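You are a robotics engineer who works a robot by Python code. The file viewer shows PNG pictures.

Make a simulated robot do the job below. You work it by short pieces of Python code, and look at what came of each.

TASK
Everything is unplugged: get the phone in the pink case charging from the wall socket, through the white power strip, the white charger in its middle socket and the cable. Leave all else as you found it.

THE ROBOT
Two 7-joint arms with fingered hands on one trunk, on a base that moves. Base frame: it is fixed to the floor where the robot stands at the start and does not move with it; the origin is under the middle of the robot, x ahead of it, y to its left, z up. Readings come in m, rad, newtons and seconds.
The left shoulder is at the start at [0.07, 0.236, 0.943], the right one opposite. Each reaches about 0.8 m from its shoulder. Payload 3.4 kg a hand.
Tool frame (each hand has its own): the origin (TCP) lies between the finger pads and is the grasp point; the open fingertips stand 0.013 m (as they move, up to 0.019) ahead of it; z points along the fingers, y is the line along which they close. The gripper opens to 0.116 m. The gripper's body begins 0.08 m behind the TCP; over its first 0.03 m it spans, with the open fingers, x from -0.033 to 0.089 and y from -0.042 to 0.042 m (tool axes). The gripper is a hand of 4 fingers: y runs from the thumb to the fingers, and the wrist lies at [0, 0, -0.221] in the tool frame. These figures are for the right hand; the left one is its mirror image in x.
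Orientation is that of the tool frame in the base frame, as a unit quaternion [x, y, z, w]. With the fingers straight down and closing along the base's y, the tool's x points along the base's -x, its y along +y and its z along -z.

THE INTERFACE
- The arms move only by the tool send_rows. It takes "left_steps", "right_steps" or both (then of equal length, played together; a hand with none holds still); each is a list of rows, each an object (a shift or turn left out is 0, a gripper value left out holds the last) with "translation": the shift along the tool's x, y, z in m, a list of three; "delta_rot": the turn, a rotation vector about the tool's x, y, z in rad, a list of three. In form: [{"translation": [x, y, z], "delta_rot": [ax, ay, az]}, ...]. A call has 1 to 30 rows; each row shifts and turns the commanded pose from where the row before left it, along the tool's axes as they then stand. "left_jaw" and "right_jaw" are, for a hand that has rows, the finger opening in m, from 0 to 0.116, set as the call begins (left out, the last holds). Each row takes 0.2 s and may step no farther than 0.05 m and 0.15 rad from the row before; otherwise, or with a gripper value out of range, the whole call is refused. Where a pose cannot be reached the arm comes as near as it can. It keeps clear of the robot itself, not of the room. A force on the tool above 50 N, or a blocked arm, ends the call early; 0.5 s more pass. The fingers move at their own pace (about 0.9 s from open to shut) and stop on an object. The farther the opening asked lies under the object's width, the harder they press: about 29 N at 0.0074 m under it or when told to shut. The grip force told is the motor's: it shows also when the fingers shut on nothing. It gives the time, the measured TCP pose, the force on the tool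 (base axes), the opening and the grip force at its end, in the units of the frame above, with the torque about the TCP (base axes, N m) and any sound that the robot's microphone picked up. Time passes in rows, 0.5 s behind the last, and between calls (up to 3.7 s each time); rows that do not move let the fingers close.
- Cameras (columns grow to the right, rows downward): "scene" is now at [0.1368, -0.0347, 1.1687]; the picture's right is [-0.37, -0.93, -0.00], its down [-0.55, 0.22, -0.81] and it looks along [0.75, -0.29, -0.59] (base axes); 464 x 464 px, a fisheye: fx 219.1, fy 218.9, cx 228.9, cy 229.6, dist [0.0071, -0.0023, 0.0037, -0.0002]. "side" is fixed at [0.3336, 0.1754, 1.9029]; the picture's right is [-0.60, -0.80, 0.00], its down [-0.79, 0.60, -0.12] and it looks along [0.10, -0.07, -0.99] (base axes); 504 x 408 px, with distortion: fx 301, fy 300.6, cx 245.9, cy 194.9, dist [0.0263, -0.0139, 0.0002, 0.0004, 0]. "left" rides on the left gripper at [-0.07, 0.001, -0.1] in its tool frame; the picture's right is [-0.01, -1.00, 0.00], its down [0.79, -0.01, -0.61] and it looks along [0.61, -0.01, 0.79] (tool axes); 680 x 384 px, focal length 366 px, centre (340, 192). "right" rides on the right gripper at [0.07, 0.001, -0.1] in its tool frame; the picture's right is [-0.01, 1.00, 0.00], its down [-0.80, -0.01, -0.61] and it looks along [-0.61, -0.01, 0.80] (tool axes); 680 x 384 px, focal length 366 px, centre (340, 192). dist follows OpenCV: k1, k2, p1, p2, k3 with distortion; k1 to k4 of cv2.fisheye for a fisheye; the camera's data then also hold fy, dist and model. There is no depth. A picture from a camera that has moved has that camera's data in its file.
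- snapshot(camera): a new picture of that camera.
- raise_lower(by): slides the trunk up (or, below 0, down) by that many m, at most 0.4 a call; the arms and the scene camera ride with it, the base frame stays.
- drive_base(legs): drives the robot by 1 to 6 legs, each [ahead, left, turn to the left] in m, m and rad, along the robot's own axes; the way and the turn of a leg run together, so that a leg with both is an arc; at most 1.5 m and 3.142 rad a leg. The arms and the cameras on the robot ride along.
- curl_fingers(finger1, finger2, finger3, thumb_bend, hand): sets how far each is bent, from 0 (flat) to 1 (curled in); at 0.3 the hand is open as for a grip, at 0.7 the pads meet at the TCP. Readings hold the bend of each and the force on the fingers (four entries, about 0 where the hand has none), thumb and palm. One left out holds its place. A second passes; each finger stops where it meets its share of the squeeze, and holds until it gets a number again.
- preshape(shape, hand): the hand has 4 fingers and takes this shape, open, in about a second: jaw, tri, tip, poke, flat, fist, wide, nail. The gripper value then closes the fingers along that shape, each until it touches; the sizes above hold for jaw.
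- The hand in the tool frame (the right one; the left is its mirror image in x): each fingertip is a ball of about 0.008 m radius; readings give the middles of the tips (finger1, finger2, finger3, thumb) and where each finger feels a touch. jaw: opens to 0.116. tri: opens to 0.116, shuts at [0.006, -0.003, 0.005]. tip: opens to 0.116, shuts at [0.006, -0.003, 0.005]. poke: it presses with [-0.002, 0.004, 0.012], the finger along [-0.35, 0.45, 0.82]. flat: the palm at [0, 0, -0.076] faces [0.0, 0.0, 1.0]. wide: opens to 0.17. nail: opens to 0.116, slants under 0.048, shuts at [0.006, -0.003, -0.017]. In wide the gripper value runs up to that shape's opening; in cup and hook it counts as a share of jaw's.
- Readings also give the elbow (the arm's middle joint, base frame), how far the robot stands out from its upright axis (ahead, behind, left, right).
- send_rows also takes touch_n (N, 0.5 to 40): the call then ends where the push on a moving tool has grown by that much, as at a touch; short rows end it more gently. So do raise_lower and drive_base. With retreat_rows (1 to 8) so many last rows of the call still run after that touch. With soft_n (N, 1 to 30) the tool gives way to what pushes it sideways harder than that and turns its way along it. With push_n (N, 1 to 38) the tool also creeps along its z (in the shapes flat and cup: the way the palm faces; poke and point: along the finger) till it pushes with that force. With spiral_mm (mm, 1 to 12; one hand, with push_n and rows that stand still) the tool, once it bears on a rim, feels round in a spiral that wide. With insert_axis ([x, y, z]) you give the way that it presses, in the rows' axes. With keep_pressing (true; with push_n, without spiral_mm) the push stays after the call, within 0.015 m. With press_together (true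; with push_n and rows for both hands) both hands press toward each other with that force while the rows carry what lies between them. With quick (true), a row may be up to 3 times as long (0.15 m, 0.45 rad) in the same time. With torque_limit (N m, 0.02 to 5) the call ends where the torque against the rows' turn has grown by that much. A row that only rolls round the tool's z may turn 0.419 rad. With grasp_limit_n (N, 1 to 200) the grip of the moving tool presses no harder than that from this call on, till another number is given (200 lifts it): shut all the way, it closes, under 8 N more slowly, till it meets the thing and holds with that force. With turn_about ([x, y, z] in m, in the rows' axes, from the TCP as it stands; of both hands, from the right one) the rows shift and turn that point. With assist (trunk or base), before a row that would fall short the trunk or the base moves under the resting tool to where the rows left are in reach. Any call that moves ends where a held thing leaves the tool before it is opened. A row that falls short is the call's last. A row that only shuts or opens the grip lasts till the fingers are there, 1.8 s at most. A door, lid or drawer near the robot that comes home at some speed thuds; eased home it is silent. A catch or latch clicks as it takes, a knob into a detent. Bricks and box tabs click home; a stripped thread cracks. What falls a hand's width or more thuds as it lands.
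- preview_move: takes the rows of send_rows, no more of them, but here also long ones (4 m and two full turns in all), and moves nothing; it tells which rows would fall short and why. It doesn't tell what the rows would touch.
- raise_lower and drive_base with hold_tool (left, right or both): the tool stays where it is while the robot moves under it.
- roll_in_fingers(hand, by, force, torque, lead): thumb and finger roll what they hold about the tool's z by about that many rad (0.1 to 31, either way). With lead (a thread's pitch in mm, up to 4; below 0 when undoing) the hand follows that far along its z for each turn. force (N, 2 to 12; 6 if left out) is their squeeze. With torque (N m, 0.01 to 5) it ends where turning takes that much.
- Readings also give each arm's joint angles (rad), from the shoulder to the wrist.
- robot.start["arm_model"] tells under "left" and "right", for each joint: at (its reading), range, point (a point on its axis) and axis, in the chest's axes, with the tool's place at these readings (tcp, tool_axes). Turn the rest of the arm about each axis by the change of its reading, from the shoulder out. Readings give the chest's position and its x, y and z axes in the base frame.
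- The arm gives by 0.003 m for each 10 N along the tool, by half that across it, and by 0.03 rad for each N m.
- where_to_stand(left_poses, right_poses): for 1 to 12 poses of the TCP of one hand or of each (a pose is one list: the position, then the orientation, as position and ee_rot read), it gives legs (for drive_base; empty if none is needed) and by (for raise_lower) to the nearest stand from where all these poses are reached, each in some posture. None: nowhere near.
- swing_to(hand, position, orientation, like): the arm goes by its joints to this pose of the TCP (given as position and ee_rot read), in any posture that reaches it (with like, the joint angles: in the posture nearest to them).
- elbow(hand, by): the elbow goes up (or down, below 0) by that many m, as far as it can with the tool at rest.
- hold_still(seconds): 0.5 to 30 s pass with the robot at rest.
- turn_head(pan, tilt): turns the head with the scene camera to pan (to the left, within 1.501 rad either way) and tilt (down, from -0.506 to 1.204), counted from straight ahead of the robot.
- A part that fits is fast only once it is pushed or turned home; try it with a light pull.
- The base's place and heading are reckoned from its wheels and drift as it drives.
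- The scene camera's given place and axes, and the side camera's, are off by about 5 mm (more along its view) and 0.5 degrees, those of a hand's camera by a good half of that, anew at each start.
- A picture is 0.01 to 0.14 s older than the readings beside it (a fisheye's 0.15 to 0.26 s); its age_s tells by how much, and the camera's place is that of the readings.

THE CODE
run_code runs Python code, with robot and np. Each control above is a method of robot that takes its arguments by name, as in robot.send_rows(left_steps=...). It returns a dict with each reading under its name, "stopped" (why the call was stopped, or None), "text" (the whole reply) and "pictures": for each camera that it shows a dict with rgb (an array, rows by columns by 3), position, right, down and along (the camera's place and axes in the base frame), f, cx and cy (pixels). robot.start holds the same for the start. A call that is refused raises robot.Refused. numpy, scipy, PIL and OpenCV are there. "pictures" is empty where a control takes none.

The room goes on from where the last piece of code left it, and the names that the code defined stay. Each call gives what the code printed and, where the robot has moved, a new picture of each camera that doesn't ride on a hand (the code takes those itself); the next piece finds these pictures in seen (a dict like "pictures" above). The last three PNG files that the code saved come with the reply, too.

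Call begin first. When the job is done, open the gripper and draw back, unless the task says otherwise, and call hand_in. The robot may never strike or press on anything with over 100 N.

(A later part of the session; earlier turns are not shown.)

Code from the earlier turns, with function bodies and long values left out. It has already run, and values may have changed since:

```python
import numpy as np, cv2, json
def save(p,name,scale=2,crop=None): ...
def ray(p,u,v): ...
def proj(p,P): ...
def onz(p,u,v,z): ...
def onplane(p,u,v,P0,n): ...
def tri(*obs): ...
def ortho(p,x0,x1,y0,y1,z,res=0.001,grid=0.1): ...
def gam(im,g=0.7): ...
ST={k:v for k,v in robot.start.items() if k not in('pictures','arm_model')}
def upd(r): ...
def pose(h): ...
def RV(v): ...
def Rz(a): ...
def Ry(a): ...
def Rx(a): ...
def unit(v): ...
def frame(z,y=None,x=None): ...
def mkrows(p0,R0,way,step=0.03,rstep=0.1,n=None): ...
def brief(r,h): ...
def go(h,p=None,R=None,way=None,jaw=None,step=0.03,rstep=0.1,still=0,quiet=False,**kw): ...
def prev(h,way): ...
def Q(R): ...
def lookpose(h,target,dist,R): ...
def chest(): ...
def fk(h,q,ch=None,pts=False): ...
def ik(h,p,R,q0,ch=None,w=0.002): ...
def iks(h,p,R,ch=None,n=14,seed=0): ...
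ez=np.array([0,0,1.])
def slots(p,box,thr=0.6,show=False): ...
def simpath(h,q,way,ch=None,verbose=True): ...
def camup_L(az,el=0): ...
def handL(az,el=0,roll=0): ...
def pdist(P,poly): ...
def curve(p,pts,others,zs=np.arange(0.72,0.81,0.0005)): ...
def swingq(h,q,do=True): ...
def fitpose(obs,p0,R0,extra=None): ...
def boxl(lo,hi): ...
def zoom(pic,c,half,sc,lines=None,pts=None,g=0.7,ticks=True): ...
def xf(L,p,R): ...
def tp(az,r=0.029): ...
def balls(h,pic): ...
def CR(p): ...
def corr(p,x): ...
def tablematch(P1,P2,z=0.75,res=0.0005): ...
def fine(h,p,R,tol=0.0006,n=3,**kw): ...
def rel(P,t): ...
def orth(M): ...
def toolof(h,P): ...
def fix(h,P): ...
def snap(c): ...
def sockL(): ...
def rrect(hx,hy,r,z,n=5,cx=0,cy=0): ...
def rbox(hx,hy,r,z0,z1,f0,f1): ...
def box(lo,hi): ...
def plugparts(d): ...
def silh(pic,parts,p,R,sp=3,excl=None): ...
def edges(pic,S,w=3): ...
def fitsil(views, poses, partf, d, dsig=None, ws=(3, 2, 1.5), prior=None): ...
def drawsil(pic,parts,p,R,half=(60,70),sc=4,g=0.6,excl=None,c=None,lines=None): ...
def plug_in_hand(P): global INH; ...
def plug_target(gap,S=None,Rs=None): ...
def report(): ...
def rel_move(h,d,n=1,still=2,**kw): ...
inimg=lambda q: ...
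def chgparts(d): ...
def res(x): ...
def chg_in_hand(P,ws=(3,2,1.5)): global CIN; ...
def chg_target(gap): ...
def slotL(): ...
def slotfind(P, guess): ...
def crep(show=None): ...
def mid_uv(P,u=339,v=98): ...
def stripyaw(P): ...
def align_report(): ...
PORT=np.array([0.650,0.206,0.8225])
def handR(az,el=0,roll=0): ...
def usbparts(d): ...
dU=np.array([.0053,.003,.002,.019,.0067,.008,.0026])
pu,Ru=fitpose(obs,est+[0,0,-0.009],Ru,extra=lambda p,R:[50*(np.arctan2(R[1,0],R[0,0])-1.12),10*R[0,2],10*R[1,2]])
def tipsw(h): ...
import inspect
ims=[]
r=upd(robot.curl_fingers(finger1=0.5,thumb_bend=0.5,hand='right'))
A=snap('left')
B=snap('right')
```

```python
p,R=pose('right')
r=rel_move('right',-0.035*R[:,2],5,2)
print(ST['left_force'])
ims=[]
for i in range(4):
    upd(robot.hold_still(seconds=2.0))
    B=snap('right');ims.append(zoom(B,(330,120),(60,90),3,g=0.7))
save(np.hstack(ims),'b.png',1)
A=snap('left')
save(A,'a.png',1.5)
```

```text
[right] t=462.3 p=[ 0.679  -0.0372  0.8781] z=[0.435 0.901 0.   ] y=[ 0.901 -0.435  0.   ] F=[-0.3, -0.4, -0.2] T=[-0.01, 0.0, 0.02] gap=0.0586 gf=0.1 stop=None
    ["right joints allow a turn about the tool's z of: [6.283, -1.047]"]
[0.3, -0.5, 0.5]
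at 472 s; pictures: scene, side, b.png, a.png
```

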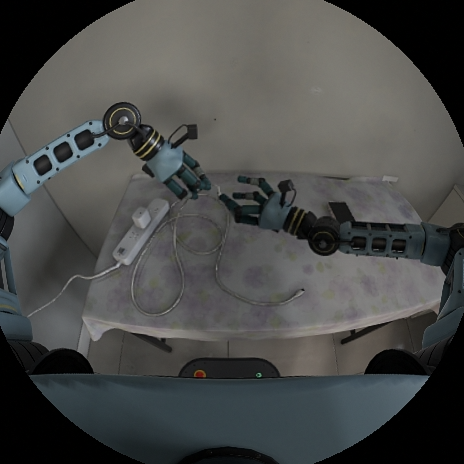

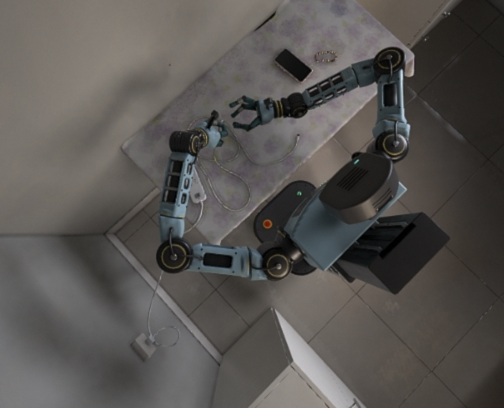

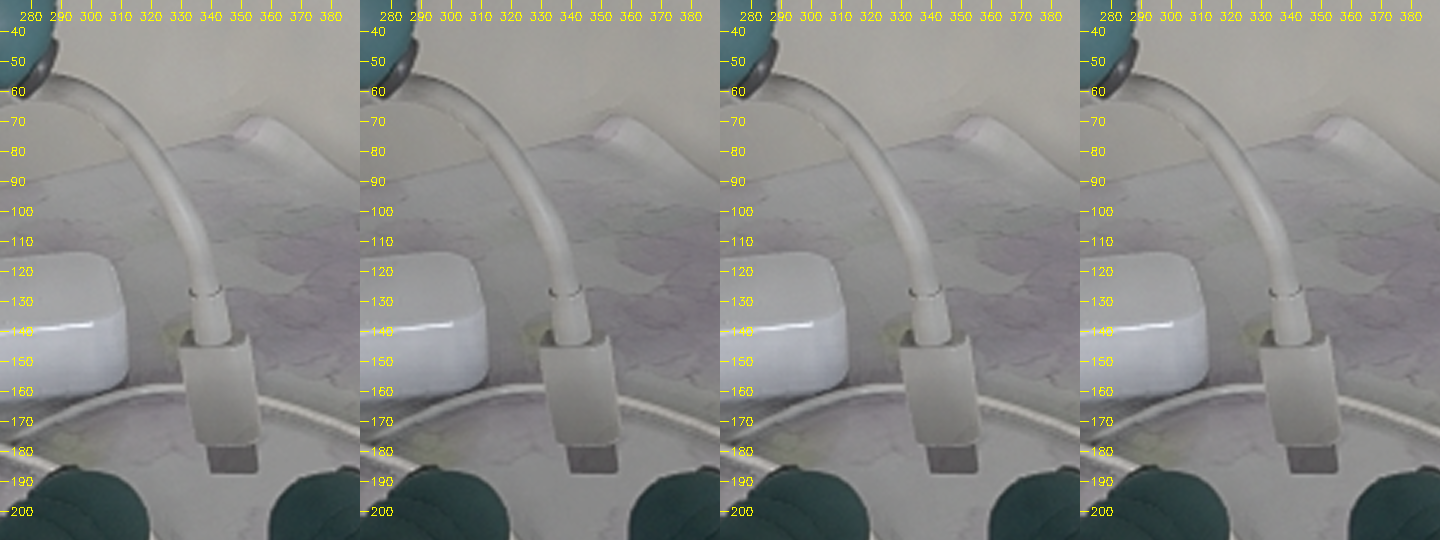

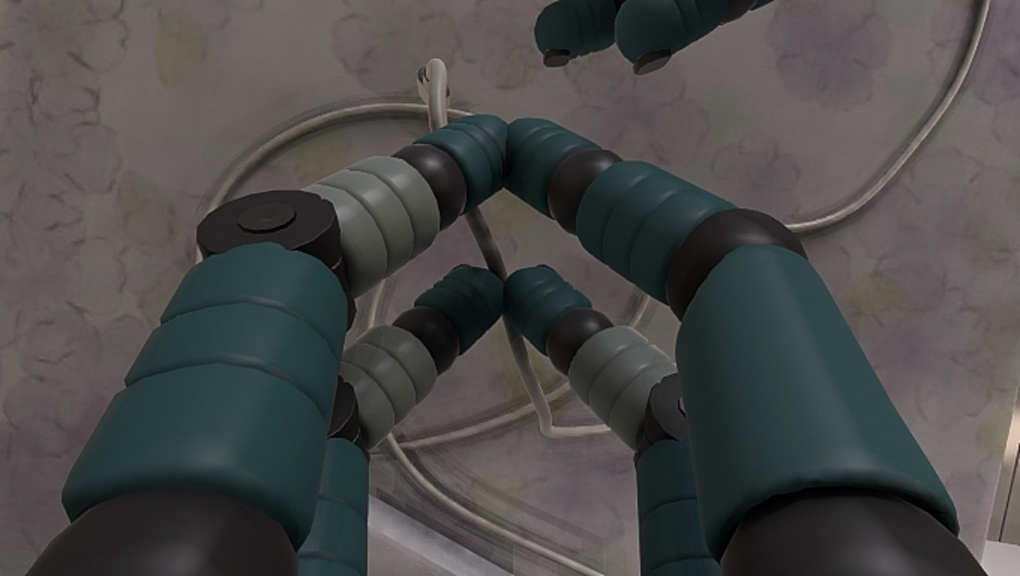

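```python
pu0,Ru0=pu.copy(),Ru.copy()
t1=tri((A,286,53),(B,338,127.5));print(t1)
for az in (1.5,1.8,2.0,2.2):
    R=handR(az,0);P=np.array([0.697,0.001,0.862])+0.019*ez-0.005*R[:,2]
    print(az);prev('right',[(P-0.03*R[:,2],R),(P,R)])
print({k:v for k,v in robot.start['arm_model']['right'].items()} if isinstance(robot.start['arm_model']['right'],dict) else robot.start['arm_model']['right'])
```

```text
(array([0.6952, 0.0001, 0.8768]), [0.0003, 0.0003])
1.5
3 every row is in reach
right fingertips at the last pose, as now bent (base frame): [[0.734, -0.002, 0.9], [0.712, 0.0, 0.862], [0.681, 0.002, 0.862], [0.66, 0.004, 0.899]]
1.8
4 every row is in reach
right fingertips at the last pose, as now bent (base frame): [[0.733, 0.01, 0.9], [0.711, 0.005, 0.862], [0.681, -0.002, 0.862], [0.661, -0.007, 0.899]]
2.0
4 every row is in reach
right fingertips at the last pose, as now bent (base frame): [[0.73, 0.017, 0.9], [0.71, 0.007, 0.862], [0.682, -0.005, 0.862], [0.663, -0.014, 0.899]]
2.2
5 right hand would fall short: row 4, 5 (row 4: the arm is stretched; short by 0.003 m and 0.052 rad; the last pose is in reach with the trunk moved by -0.05 m; with assist the robot looks for a place from which the rows are in reach)
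right fingertips at the last pose, as now bent (base frame): [[0.727, 0.023, 0.9], [0.709, 0.01, 0.862], [0.684, -0.008, 0.862], [0.667, -0.02, 0.899]]
{'at': [0.12741, 2.22355, 0.23963, 1.76174, -0.84771, 1.76104, 1.87326], 'range': [[-1.15192, 2.96706], [-0.40143, 2.56563], [-2.56563, 2.56563], [0.03491, 2.51327], [-2.86234, 2.86234], [-2.00713, 2.00713], [-3.00197, 3.00197]], 'point': [[0.0679, -0.1679, 0.0005], [0.0679, -0.2348, 0.0006], [0.0614, -0.2999, 0.0501], [0.0733, -0.4477, 0.1746], [0.1672, -0.4408, 0.2119], [0.3605, -0.3804, 0.2516], [0.3607, -0.3805, 0.1966]], 'axis': [[0.0, -1.0, 0.0014], [-0.9916, -0.0002, -0.1294], [-0.0786, -0.7936, 0.6034], [-0.3353, 0.591, 0.7337], [0.9367, 0.2926, 0.1923], [-0.2976, 0.9547, -0.0031], [0.004, -0.002, -1.0]], 'slides': [False, False, False, False, False, False, False], 'tcp': [0.3613, -0.3809, 0.0302], 'tool_axes': [[-1.0, 0.0002, -0.004], [0.0002, 1.0, -0.002], [0.004, -0.002, -1.0]]}
at 474 s; pictures: scene, side
```

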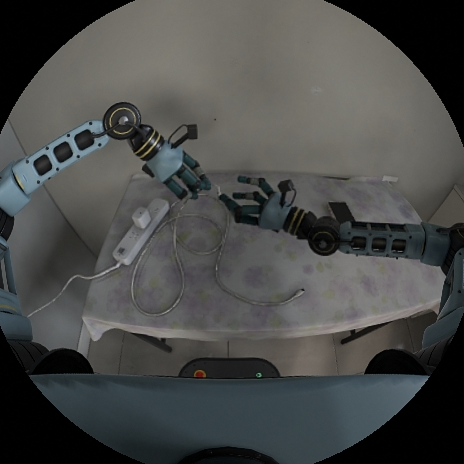

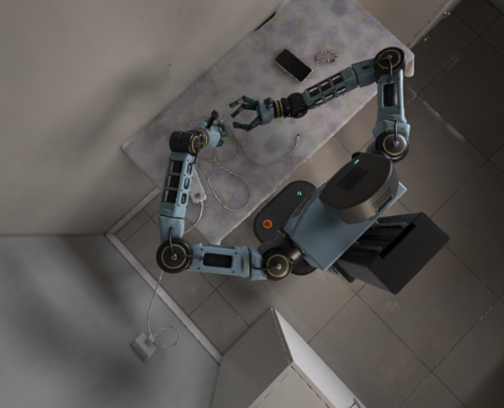

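```python
S=seen['side']
print([onz(S,u,v,0.7515).round(3) for u,v in [(122,147),(200,75),(275,12)]])
C0=np.array([0.697,0.0,0.860])
def rp(az,back,C=None):
    R=handR(az,0);return ((C0 if C is None else C)+0.019*ez-(0.005+back)*R[:,2],R)
V=[B]
for az in (1.55,2.0):
    go('right',*rp(az,0.03),still=3,step=0.02,rstep=0.07)
    V.append(snap('right'))
save(np.hstack([zoom(v,(340,130),(60,90),4,g=0.7) for v in V]),'b.png',1)
A=snap('left');save(A,'a.png',1.5)
```

```text
[array([0.888, 0.366, 0.751]), array([ 0.947, -0.053,  0.751]), array([ 0.983, -0.461,  0.751])]
[right] t=478.0 p=[ 0.6957 -0.0348  0.879 ] z=[ 0.026  1.    -0.002] y=[ 1.    -0.026  0.004] F=[-0.1, 1.2, -0.9] T=[0.0, -0.01, 0.01] gap=0.0589 gf=0.0 stop=None
    ["right joints allow a turn about the tool's z of: [3.84, -2.443]"]
[right] t=480.3 p=[ 0.7132 -0.03    0.8784] z=[-0.414  0.91  -0.003] y=[ 0.91   0.414 -0.003] F=[0.4, -0.3, -1.0] T=[-0.06, -0.02, 0.01] gap=0.0589 gf=0.1 stop=None
    ["right joints allow a turn about the tool's z of: [3.491, -2.618]"]
at 481 s; pictures: scene, side, b.png, a.png
```

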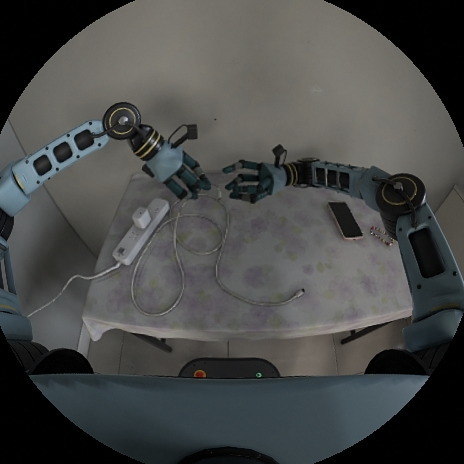

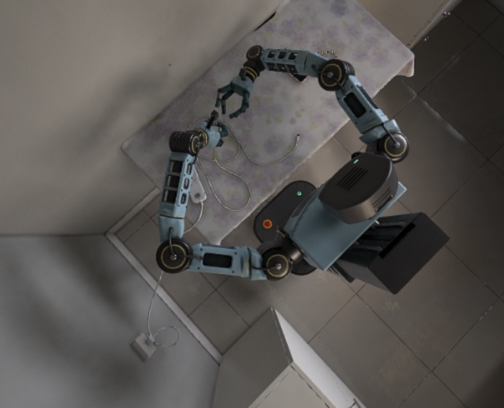

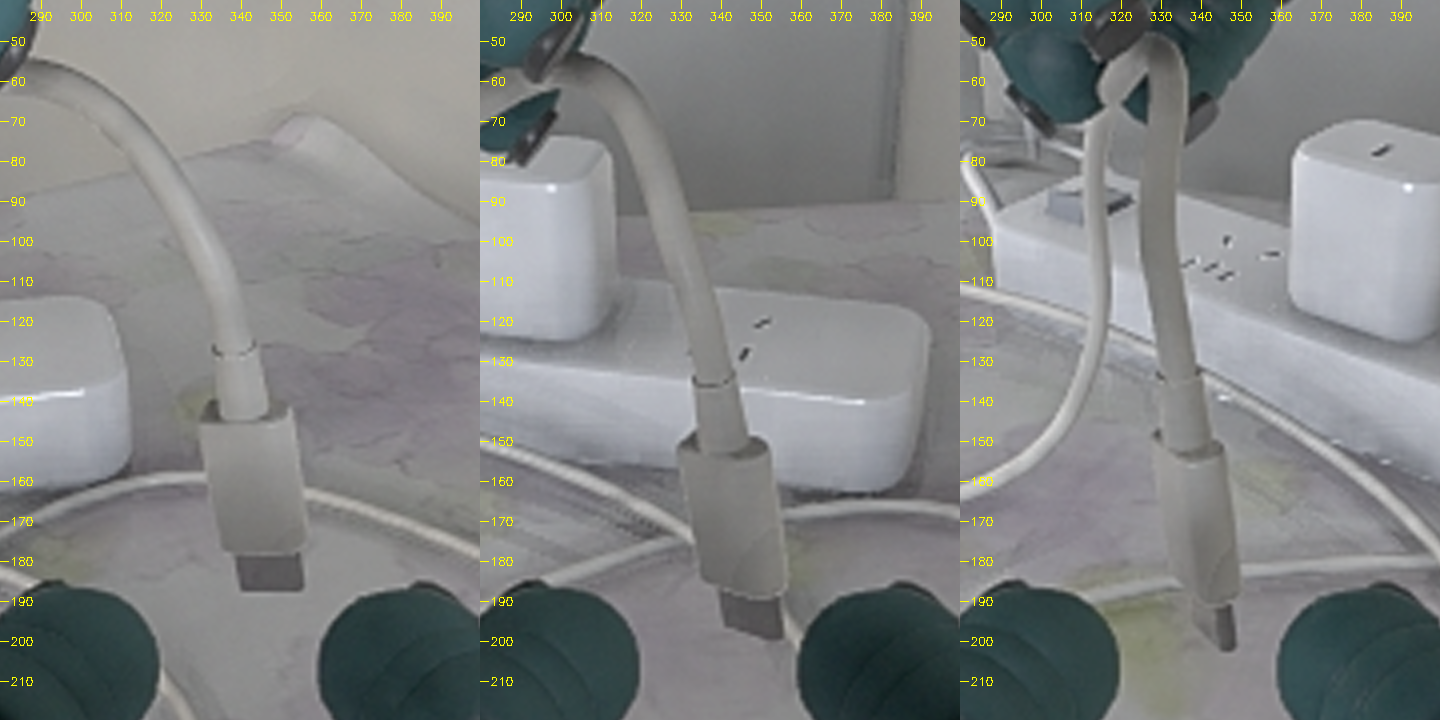

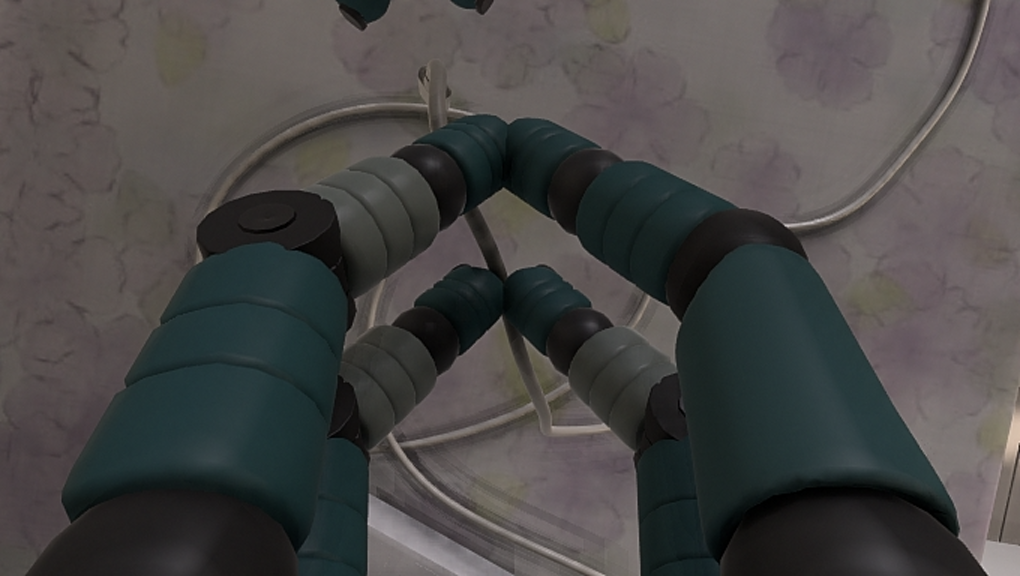

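```python
a,ea=tri((V[0],338,127),(V[1],338,135),(V[2],334.5,133));b,eb=tri((V[0],347.3,186.8),(V[1],347.5,197.8),(V[2],343.3,200));print(a,ea,b,eb,np.linalg.norm(a-b))
zu=unit(b-a);Ru=frame(zu,x=np.array([np.cos(2.6),np.sin(2.6),0]));pu=b-0.0067*zu
print(zu)
ps,_=fitsil([(v,0,None) for v in V],[(pu,Ru)],usbparts,dU,ws=(2.5,1.5))
pu,Ru=ps[0];print(pu,Ru.round(3),np.arctan2(Ru[1,0],Ru[0,0]))
save(np.hstack([drawsil(v,usbparts(dU),pu,Ru,half=(30,50),sc=8) for v in V]),'b.png',1)
```

```text
[0.6959 0.0012 0.876 ] [0.0004, 0.0007, 0.0003] [0.7002 0.0003 0.8429] [0.0007, 0.0006, 0.0002] 0.03336969776032393
[ 0.1279 -0.027  -0.9914]
n [44, 52, 47] med 0.39
[0.6993 0.0007 0.8496] [[-0.728  0.673  0.129]
 [ 0.679  0.734  0.003]
 [-0.092  0.09  -0.992]] 2.3907118553071114
at 481 s; pictures: b.png
```

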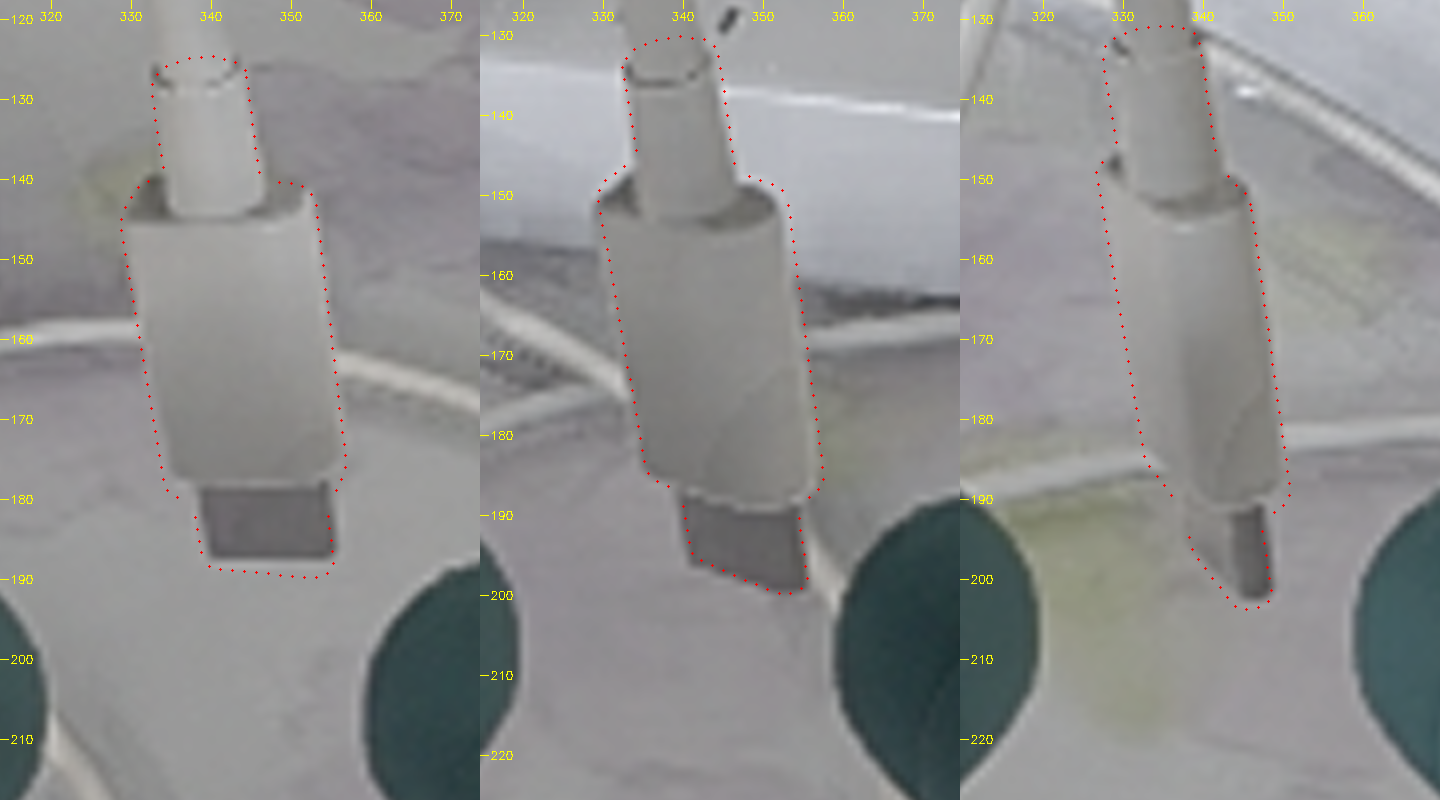

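```python
zu=Ru[:,2];G=pu-0.010*zu
xa=-zu;za=np.array([np.cos(2.1),np.sin(2.1),0]);za=unit(za-xa*(za@xa));Rg=np.c_[xa,np.cross(za,xa),za]
off=np.array([-0.019,0,0.005])
Pg=G-Rg@off
prev('right',[(Pg-0.012*za,Rg),(Pg,Rg)])
go('right',Pg-0.015*za,Rg,still=3,step=0.006,rstep=0.04)
B=snap('right');A=snap('left');p,R=B['tool']
print(proj(B,np.array([p+R@np.array([-0.019,s*0.015,0.005]) for s in(-1,1)])),proj(B,np.array([p+R@np.array([0.019,s*0.037,0.005]) for s in(-1,1)])))
print(ST['right_fingertips'],ST['right_joint angles'])
save(drawsil(B,usbparts(dU),pu,Ru,half=(90,80),sc=6,c=(340,165)),'b.png',1);save(zoom(A,(300,70),(90,70),5,g=0.6),'a.png',1)
```

```text
2 every row is in reach
right fingertips at the last pose, as now bent (base frame): [[0.724, 0.018, 0.902], [0.71, 0.007, 0.861], [0.684, -0.009, 0.858], [0.661, -0.019, 0.892]]
[right] t=485.9 p=[ 0.7057 -0.016   0.8808] z=[-0.497  0.866 -0.053] y=[0.859 0.499 0.115] F=[-0.5, 0.3, -0.6] T=[0.03, -0.02, -0.02] gap=0.0589 gf=0.1 stop=None
    ["right joints allow a turn about the tool's z of: [3.491, -2.443]"]
[[299.3673 211.1582]
 [379.2383 210.6027]] [[219.9188 119.0095]
 [456.6104 117.0666]]
[[0.0196, 0.0359, 0.0054], [-0.0186, 0.0151, 0.0044], [-0.0196, -0.0153, 0.0043], [0.0183, -0.0372, 0.005]] [1.606, 0.211, -2.325, 0.716, -2.587, -1.602, -0.555]
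at 486 s; pictures: scene, side, b.png, a.png
```

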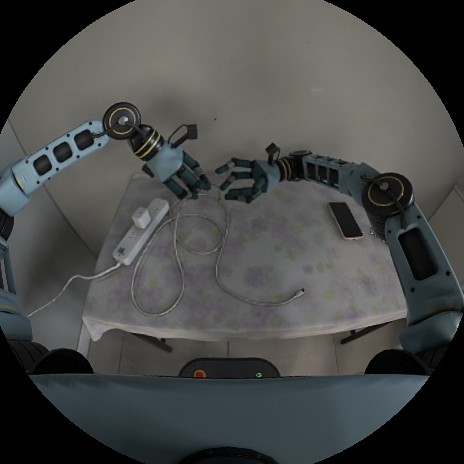

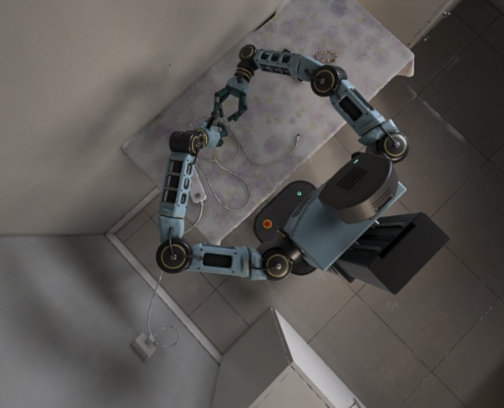

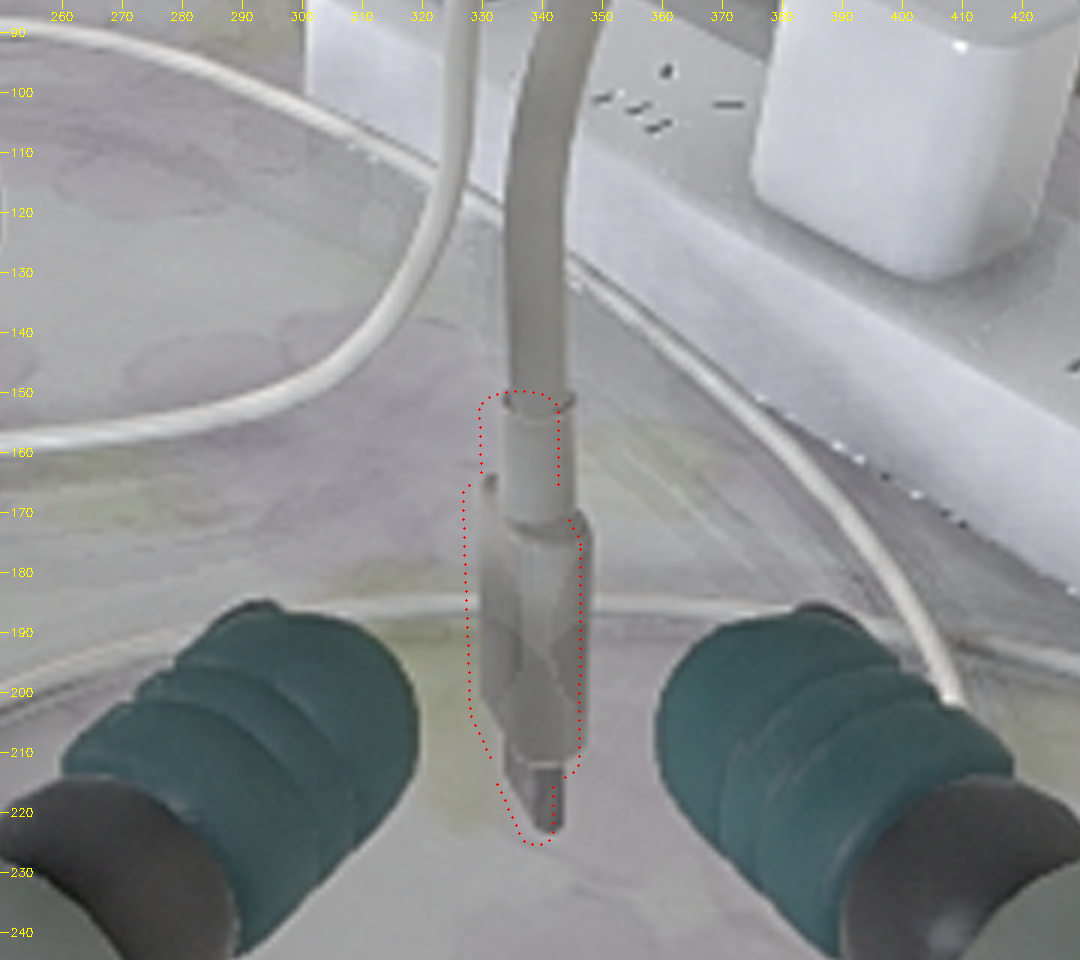

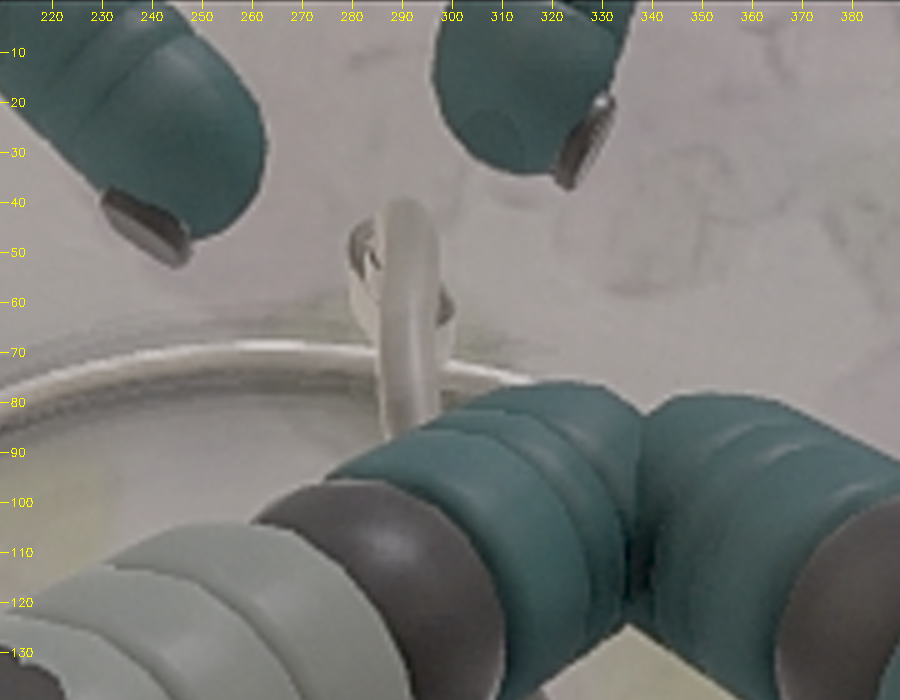

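```python
p,R=pose('right')
r=rel_move('right',0.014*R[:,2],5,3)
print(ST['left_force'],ST['right_finger forces'])
B=snap('right');A=snap('left');p,R=B['tool']
save(drawsil(B,usbparts(dU),pu,Ru,half=(60,60),sc=8,c=(340,195)),'b.png',1);save(zoom(A,(290,55),(65,50),8,g=0.6),'a.png',1)
```

```text
[right] t=489.8 p=[ 0.6997 -0.0061  0.8797] z=[-0.497  0.866 -0.053] y=[0.859 0.499 0.115] F=[0.4, 0.0, 0.0] T=[-0.01, -0.02, -0.01] gap=0.0589 gf=0.0 stop=None
    ["right joints allow a turn about the tool's z of: [3.491, -2.443]"]
[0.8, 0.3, 0.1] [0.1, 0.0, 0.0, 0.0, 0.0, 0.1]
at 490 s; pictures: scene, side, b.png, a.png
```

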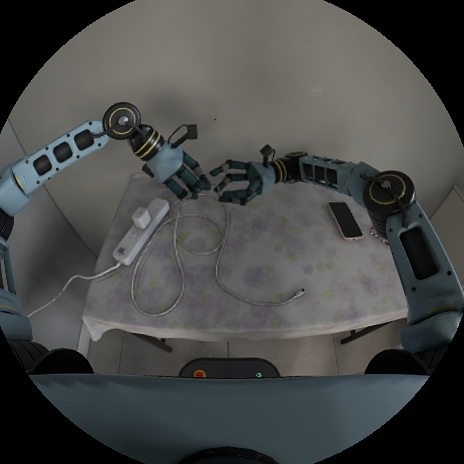

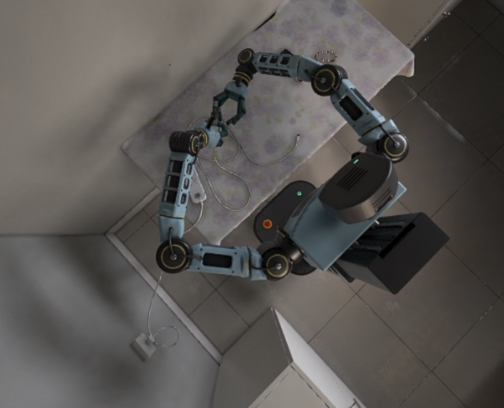

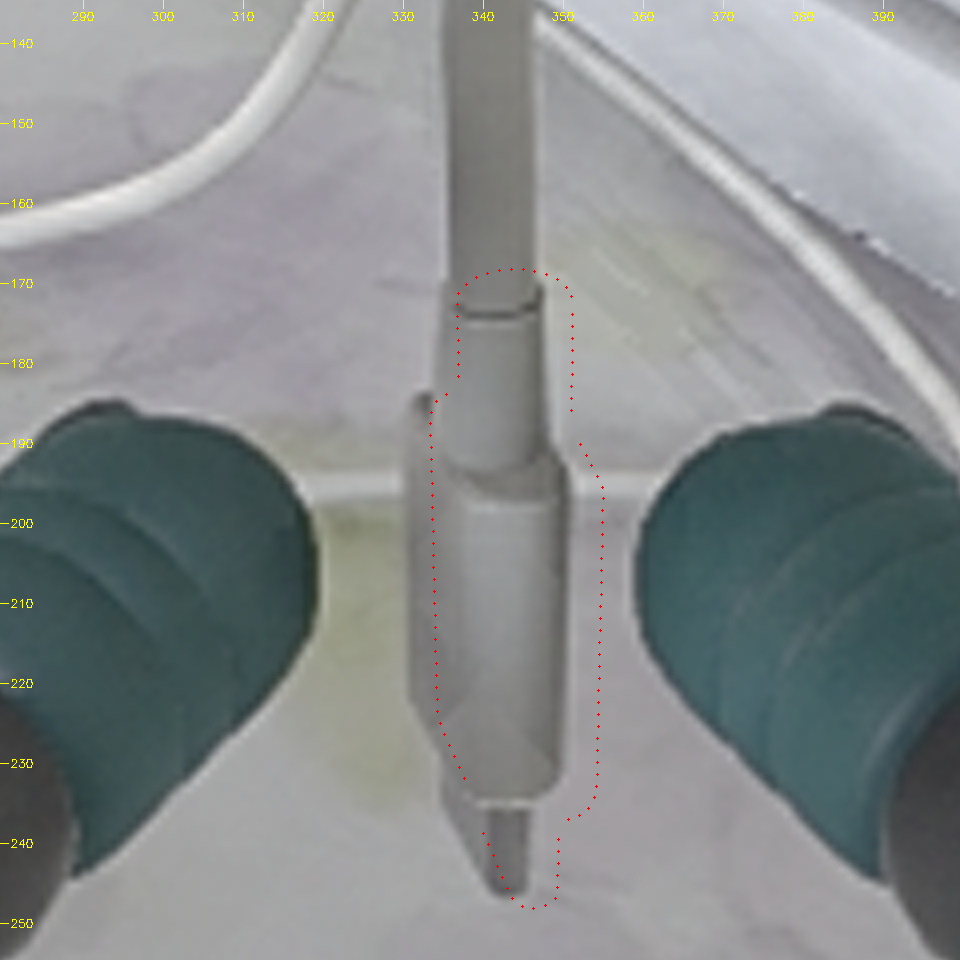

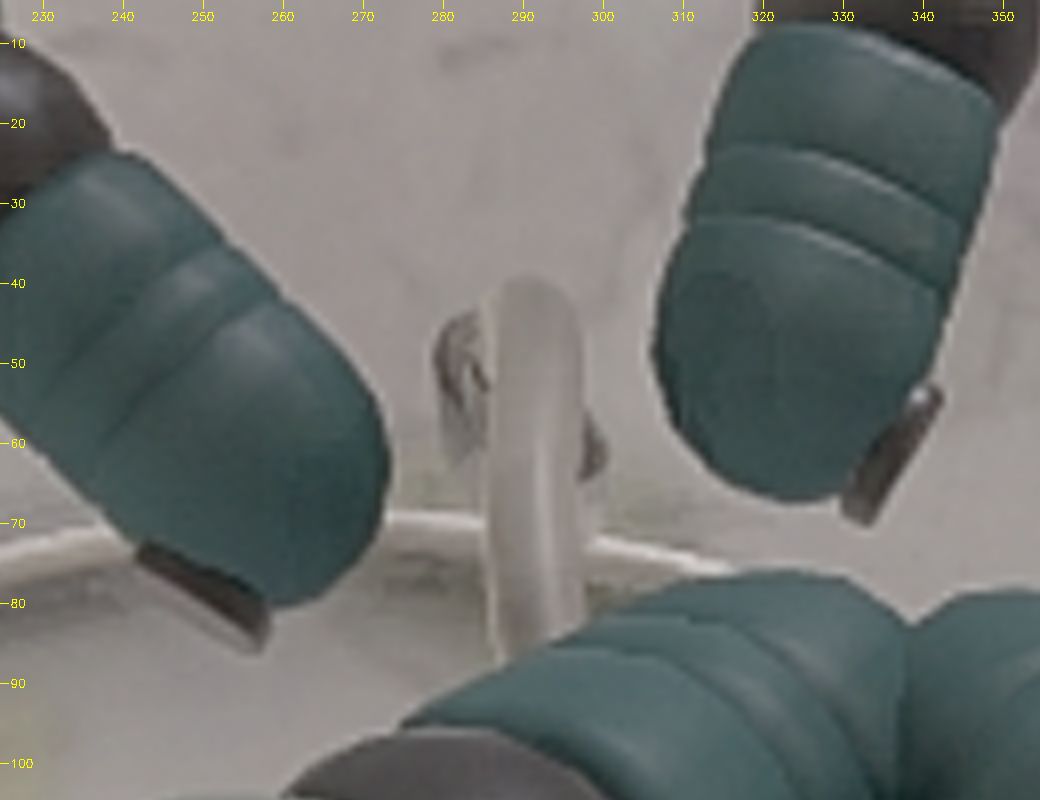

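```python
uv=proj(A,np.array([pu-0.019*zu,pu-0.010*zu,pu,pu-0.010*zu+0.001*R[:,2],pu-0.010*zu+0.001*R[:,1],pu-0.010*zu+0.001*R[:,0]]));print(uv)
uv=proj(B,np.array([pu-0.019*zu,pu-0.010*zu,pu,pu-0.010*zu+0.001*R[:,2],pu-0.010*zu+0.001*R[:,1],pu-0.010*zu+0.001*R[:,0]]));print(uv)
```

```text
[[283.9246  58.0907]
 [284.2841  63.6813]
 [284.6396  69.2105]
 [284.8595  65.9642]
 [282.0542  64.1588]
 [284.2434  63.0704]]
[[343.9    190.3855]
 [343.9317 209.4087]
 [343.964  228.8855]
 [343.9081 207.7224]
 [346.5642 209.3904]
 [343.9258 207.3828]]
at 490 s; pictures: none, as the robot has not moved
```

```python
r=upd(robot.send_rows(right_steps=[{'translation':[-0.0017,0.0004,0.0014]}]+[{'translation':[0,0,0]}]*3))
r=upd(robot.send_rows(right_steps=[{'translation':[0,0,0]}]*3,right_jaw=0.014))
B=snap('right');A=snap('left')
im1=np.vstack([zoom(B,(340,195),(60,60),4),zoom(A,(290,60),(60,60),4,g=0.6)])
r=upd(robot.send_rows(right_steps=[{'translation':[0,0,0]}]*6,right_jaw=0.0));brief(r,'right')
print(ST['left_force'],ST['right_finger forces'],ST['right_fingertips'])
B=snap('right');A=snap('left')
im2=np.vstack([zoom(B,(340,195),(60,60),4),zoom(A,(290,60),(60,60),4,g=0.6)])
save(np.hstack([im1,im2]),'a.png',1)
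```

```text
[right] t=496.1 p=[ 0.6978 -0.0039  0.8779] z=[-0.493  0.868 -0.052] y=[0.861 0.496 0.115] F=[-0.3, -0.2, 0.0] T=[0.02, 0.04, 0.02] gap=0.0 gf=29.0 stop=None
    ["right joints allow a turn about the tool's z of: [3.491, -2.443]"]
[0.6, -0.8, -0.5] [0.0, 27.2, 27.1, 0.1, 0.0, 0.1] [[0.0187, 0.0067, 0.0033], [-0.0196, 0.0061, 0.0042], [-0.0187, -0.0062, 0.0036], [0.0178, -0.0022, 0.0029]]
at 496 s; pictures: scene, side, a.png
```

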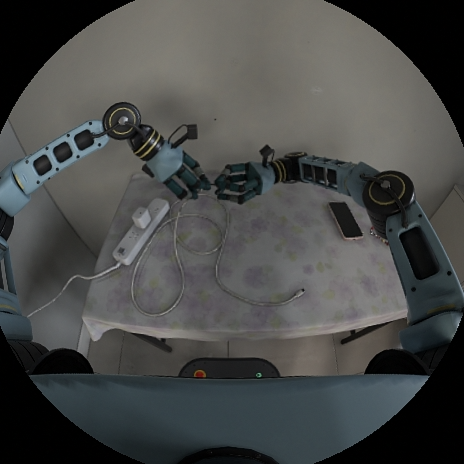

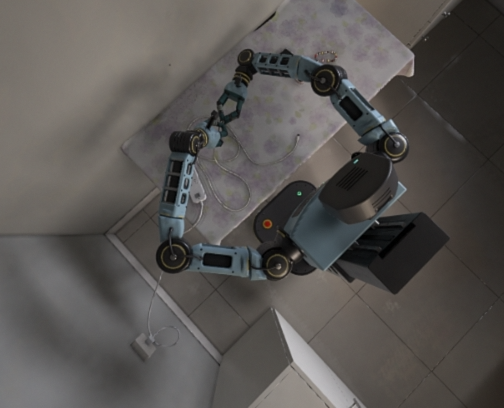

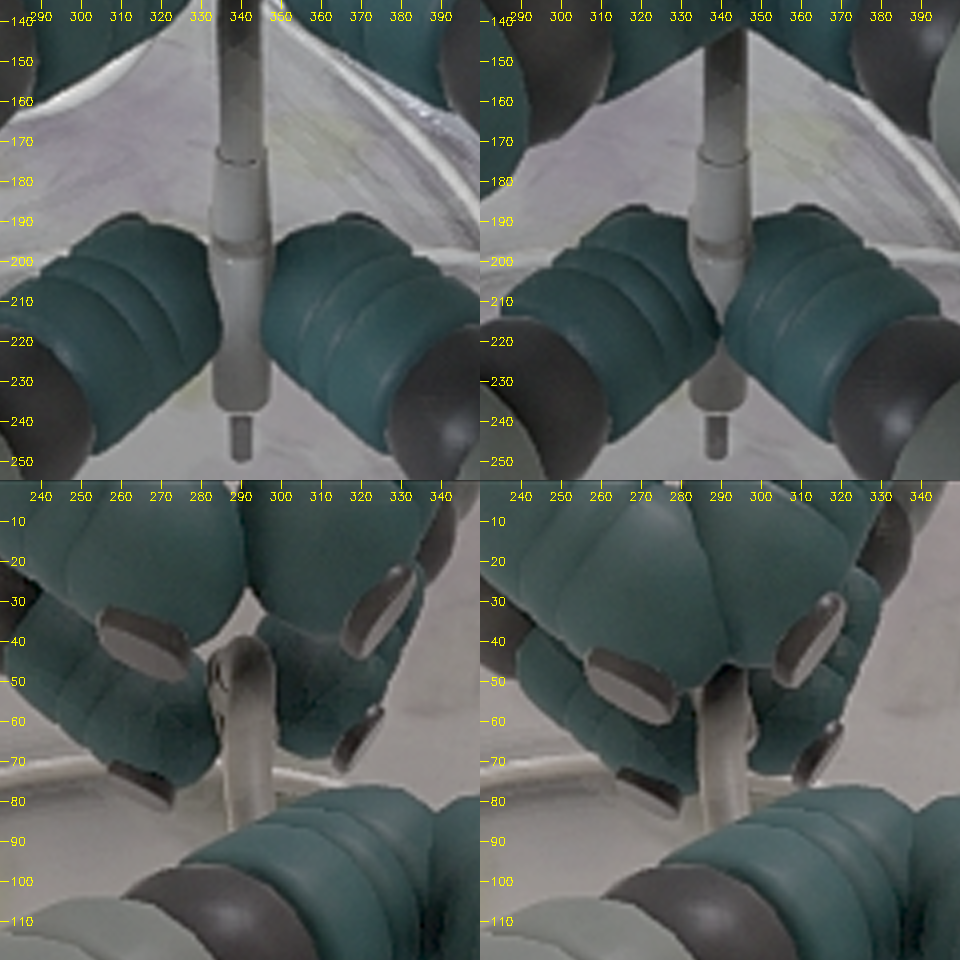

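```python
r=upd(robot.send_rows(left_steps=[{'translation':[0,0,0]}]*5,left_jaw=0.04,grasp_limit_n=200));brief(r,'left')
p,R=pose('left')
r=rel_move('left',-0.06*R[:,2]+0.01*ez,5,2)
r=upd(robot.curl_fingers(finger1=0.5,thumb_bend=0.5,hand='right'));brief(r,'right');print(ST['right_finger forces'],ST['right_fingertips'])
B=snap('right');A=snap('left')
save(B,'b.png',1.5);save(A,'a.png',1.5)
```

```text
[left] t=500.8 p=[0.6652 0.0378 0.9035] z=[ 0.148 -0.546 -0.824] y=[ 0.964  0.267 -0.004] F=[-0.4, 0.3, -0.1] T=[-0.01, -0.02, 0.01] gap=0.04 gf=0.0 stop=None
    ["left joints allow a turn about the tool's z of: [0.873, -5.585]"]
[left] t=502.3 p=[0.6555 0.0718 0.9626] z=[ 0.153 -0.547 -0.823] y=[ 0.963  0.27  -0.   ] F=[-0.7, -0.4, -0.5] T=[0.02, 0.01, 0.0] gap=0.04 gf=0.1 stop=None
    ["left joints allow a turn about the tool's z of: [0.873, -5.585]"]
[right] t=503.4 p=[ 0.6978 -0.0038  0.8779] z=[-0.499  0.865 -0.053] y=[0.857 0.502 0.115] F=[0.7, 0.2, -0.7] T=[0.01, -0.02, -0.02] gap=0.0504 gf=26.4 stop=None
[0.1, 27.1, 27.1, 0.1, 0.0, 0.1] [[0.0185, 0.0273, 0.0055], [-0.0196, 0.0061, 0.0042], [-0.0187, -0.0062, 0.0036], [0.0187, -0.0373, 0.0039]]
at 503 s; pictures: scene, side, b.png, a.png
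```

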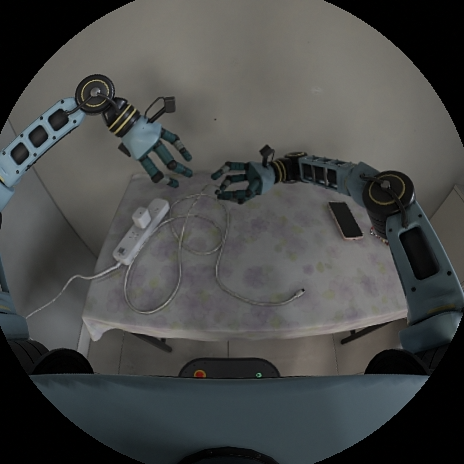

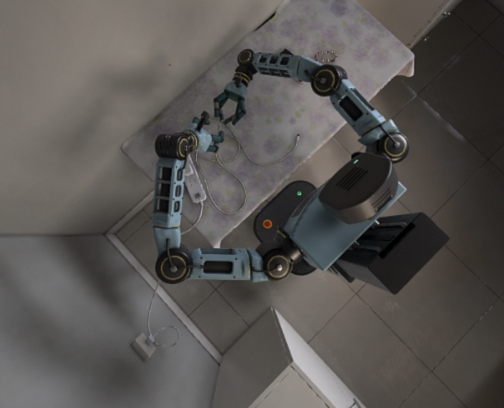

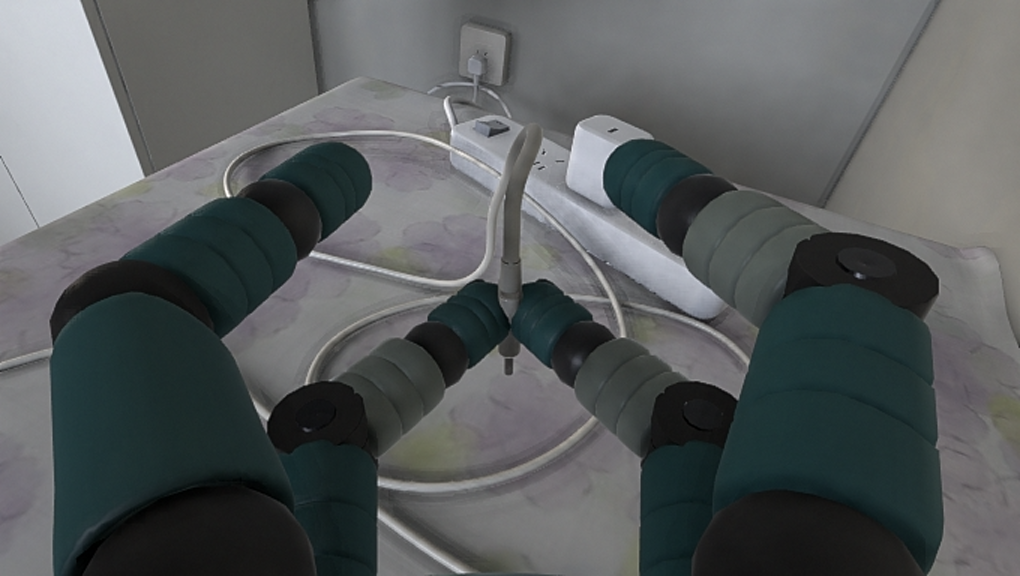

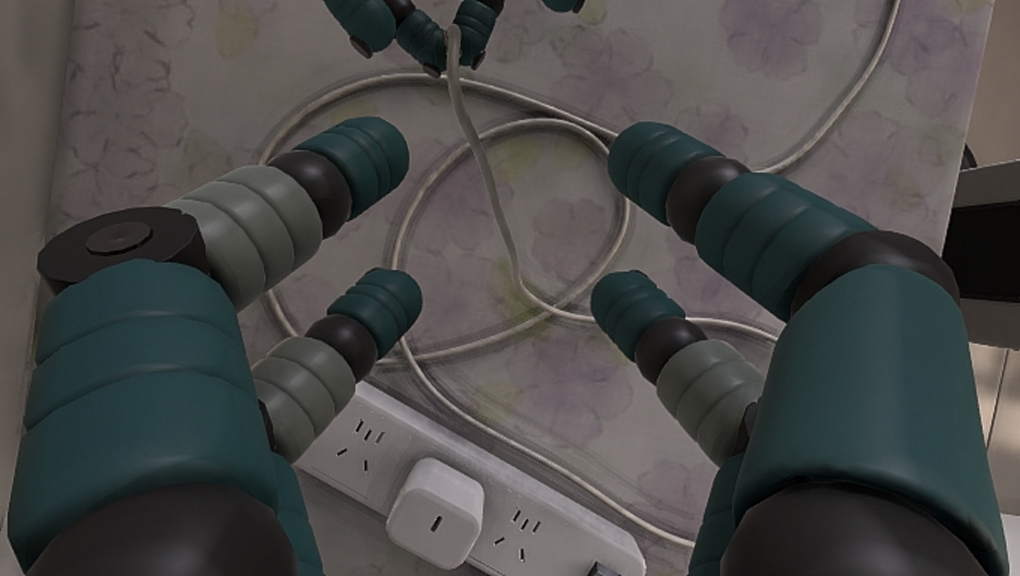

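```python
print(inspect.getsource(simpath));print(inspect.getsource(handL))
PORT=np.array(PORT)
RLv=handL(-0.65,-0.05);hz=np.array([np.cos(-0.65),np.sin(-0.65),0])
PLv=PORT-0.095*hz+0.022*ez
print(PLv,ST['left_joint angles'],ST['left_elbow'])
p,R=pose('left')
way=[(np.array([0.60,0.22,0.97]),handL(-0.9,-0.6)),(PLv+0.06*ez,RLv),(PLv,RLv)]
r=prev('left',way)
print(simpath('left',way))
```

```text
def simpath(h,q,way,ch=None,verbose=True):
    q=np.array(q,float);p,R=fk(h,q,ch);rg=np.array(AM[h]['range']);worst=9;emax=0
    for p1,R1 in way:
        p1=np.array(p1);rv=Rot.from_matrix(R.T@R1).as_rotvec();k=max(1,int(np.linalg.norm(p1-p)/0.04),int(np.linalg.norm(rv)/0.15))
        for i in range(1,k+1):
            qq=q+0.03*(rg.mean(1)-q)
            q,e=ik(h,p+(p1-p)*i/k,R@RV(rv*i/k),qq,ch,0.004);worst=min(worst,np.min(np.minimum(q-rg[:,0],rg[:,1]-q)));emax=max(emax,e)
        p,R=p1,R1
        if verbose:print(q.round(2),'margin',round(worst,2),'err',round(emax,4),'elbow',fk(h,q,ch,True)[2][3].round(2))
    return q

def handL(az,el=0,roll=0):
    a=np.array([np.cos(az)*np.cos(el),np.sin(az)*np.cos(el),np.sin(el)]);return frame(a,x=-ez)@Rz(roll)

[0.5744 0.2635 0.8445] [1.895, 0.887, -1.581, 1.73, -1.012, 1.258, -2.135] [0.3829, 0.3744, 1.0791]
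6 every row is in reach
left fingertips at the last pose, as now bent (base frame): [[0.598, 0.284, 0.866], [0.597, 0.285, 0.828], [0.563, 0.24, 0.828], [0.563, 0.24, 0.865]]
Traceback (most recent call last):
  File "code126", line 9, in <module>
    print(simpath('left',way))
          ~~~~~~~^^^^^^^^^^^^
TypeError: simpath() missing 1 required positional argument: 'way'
at 503 s; pictures: scene, side
```

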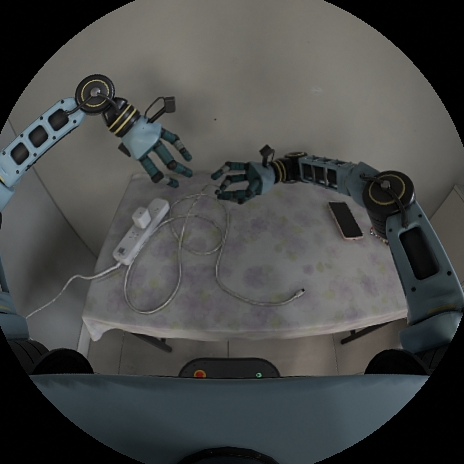

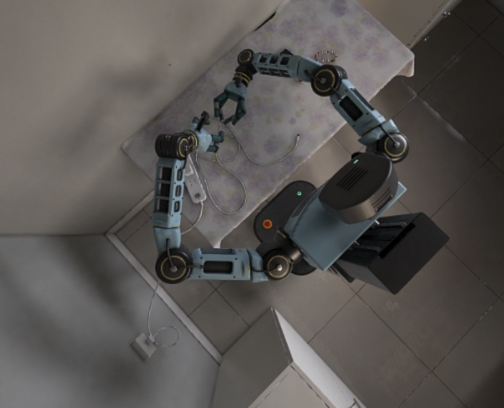

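```python
simpath('left',ST['left_joint angles'],way)
r=go('left',way=way[:1],jaw=0.08)
print(ST['left_elbow'],ST['left_joint angles'])
```

```text
[ 1.75  1.64 -1.48  2.09 -0.9   0.99 -2.23] margin 0.43 err 0.0 elbow [0.2  0.44 1.02]
[ 2.22  2.2  -2.34  2.22 -0.58  0.62 -2.98] margin 0.02 err 0.0002 elbow [0.09 0.38 0.91]
[ 2.4   2.36 -2.55  2.14 -0.79  0.73 -2.98] margin 0.02 err 0.0063 elbow [0.09 0.35 0.86]
[left] t=505.2 p=[0.602  0.2224 0.973 ] z=[ 0.514 -0.645 -0.566] y=[0.782 0.623 0.001] F=[0.3, -0.2, 0.5] T=[0.02, 0.0, 0.03] gap=0.0788 gf=0.0 stop=None
    ["left joints allow a turn about the tool's z of: [0.698, -5.236]"]
[0.2001, 0.4337, 1.0194] [1.777, 1.639, -1.496, 2.075, -0.902, 1.004, -2.227]
at 505 s; pictures: scene, side
```

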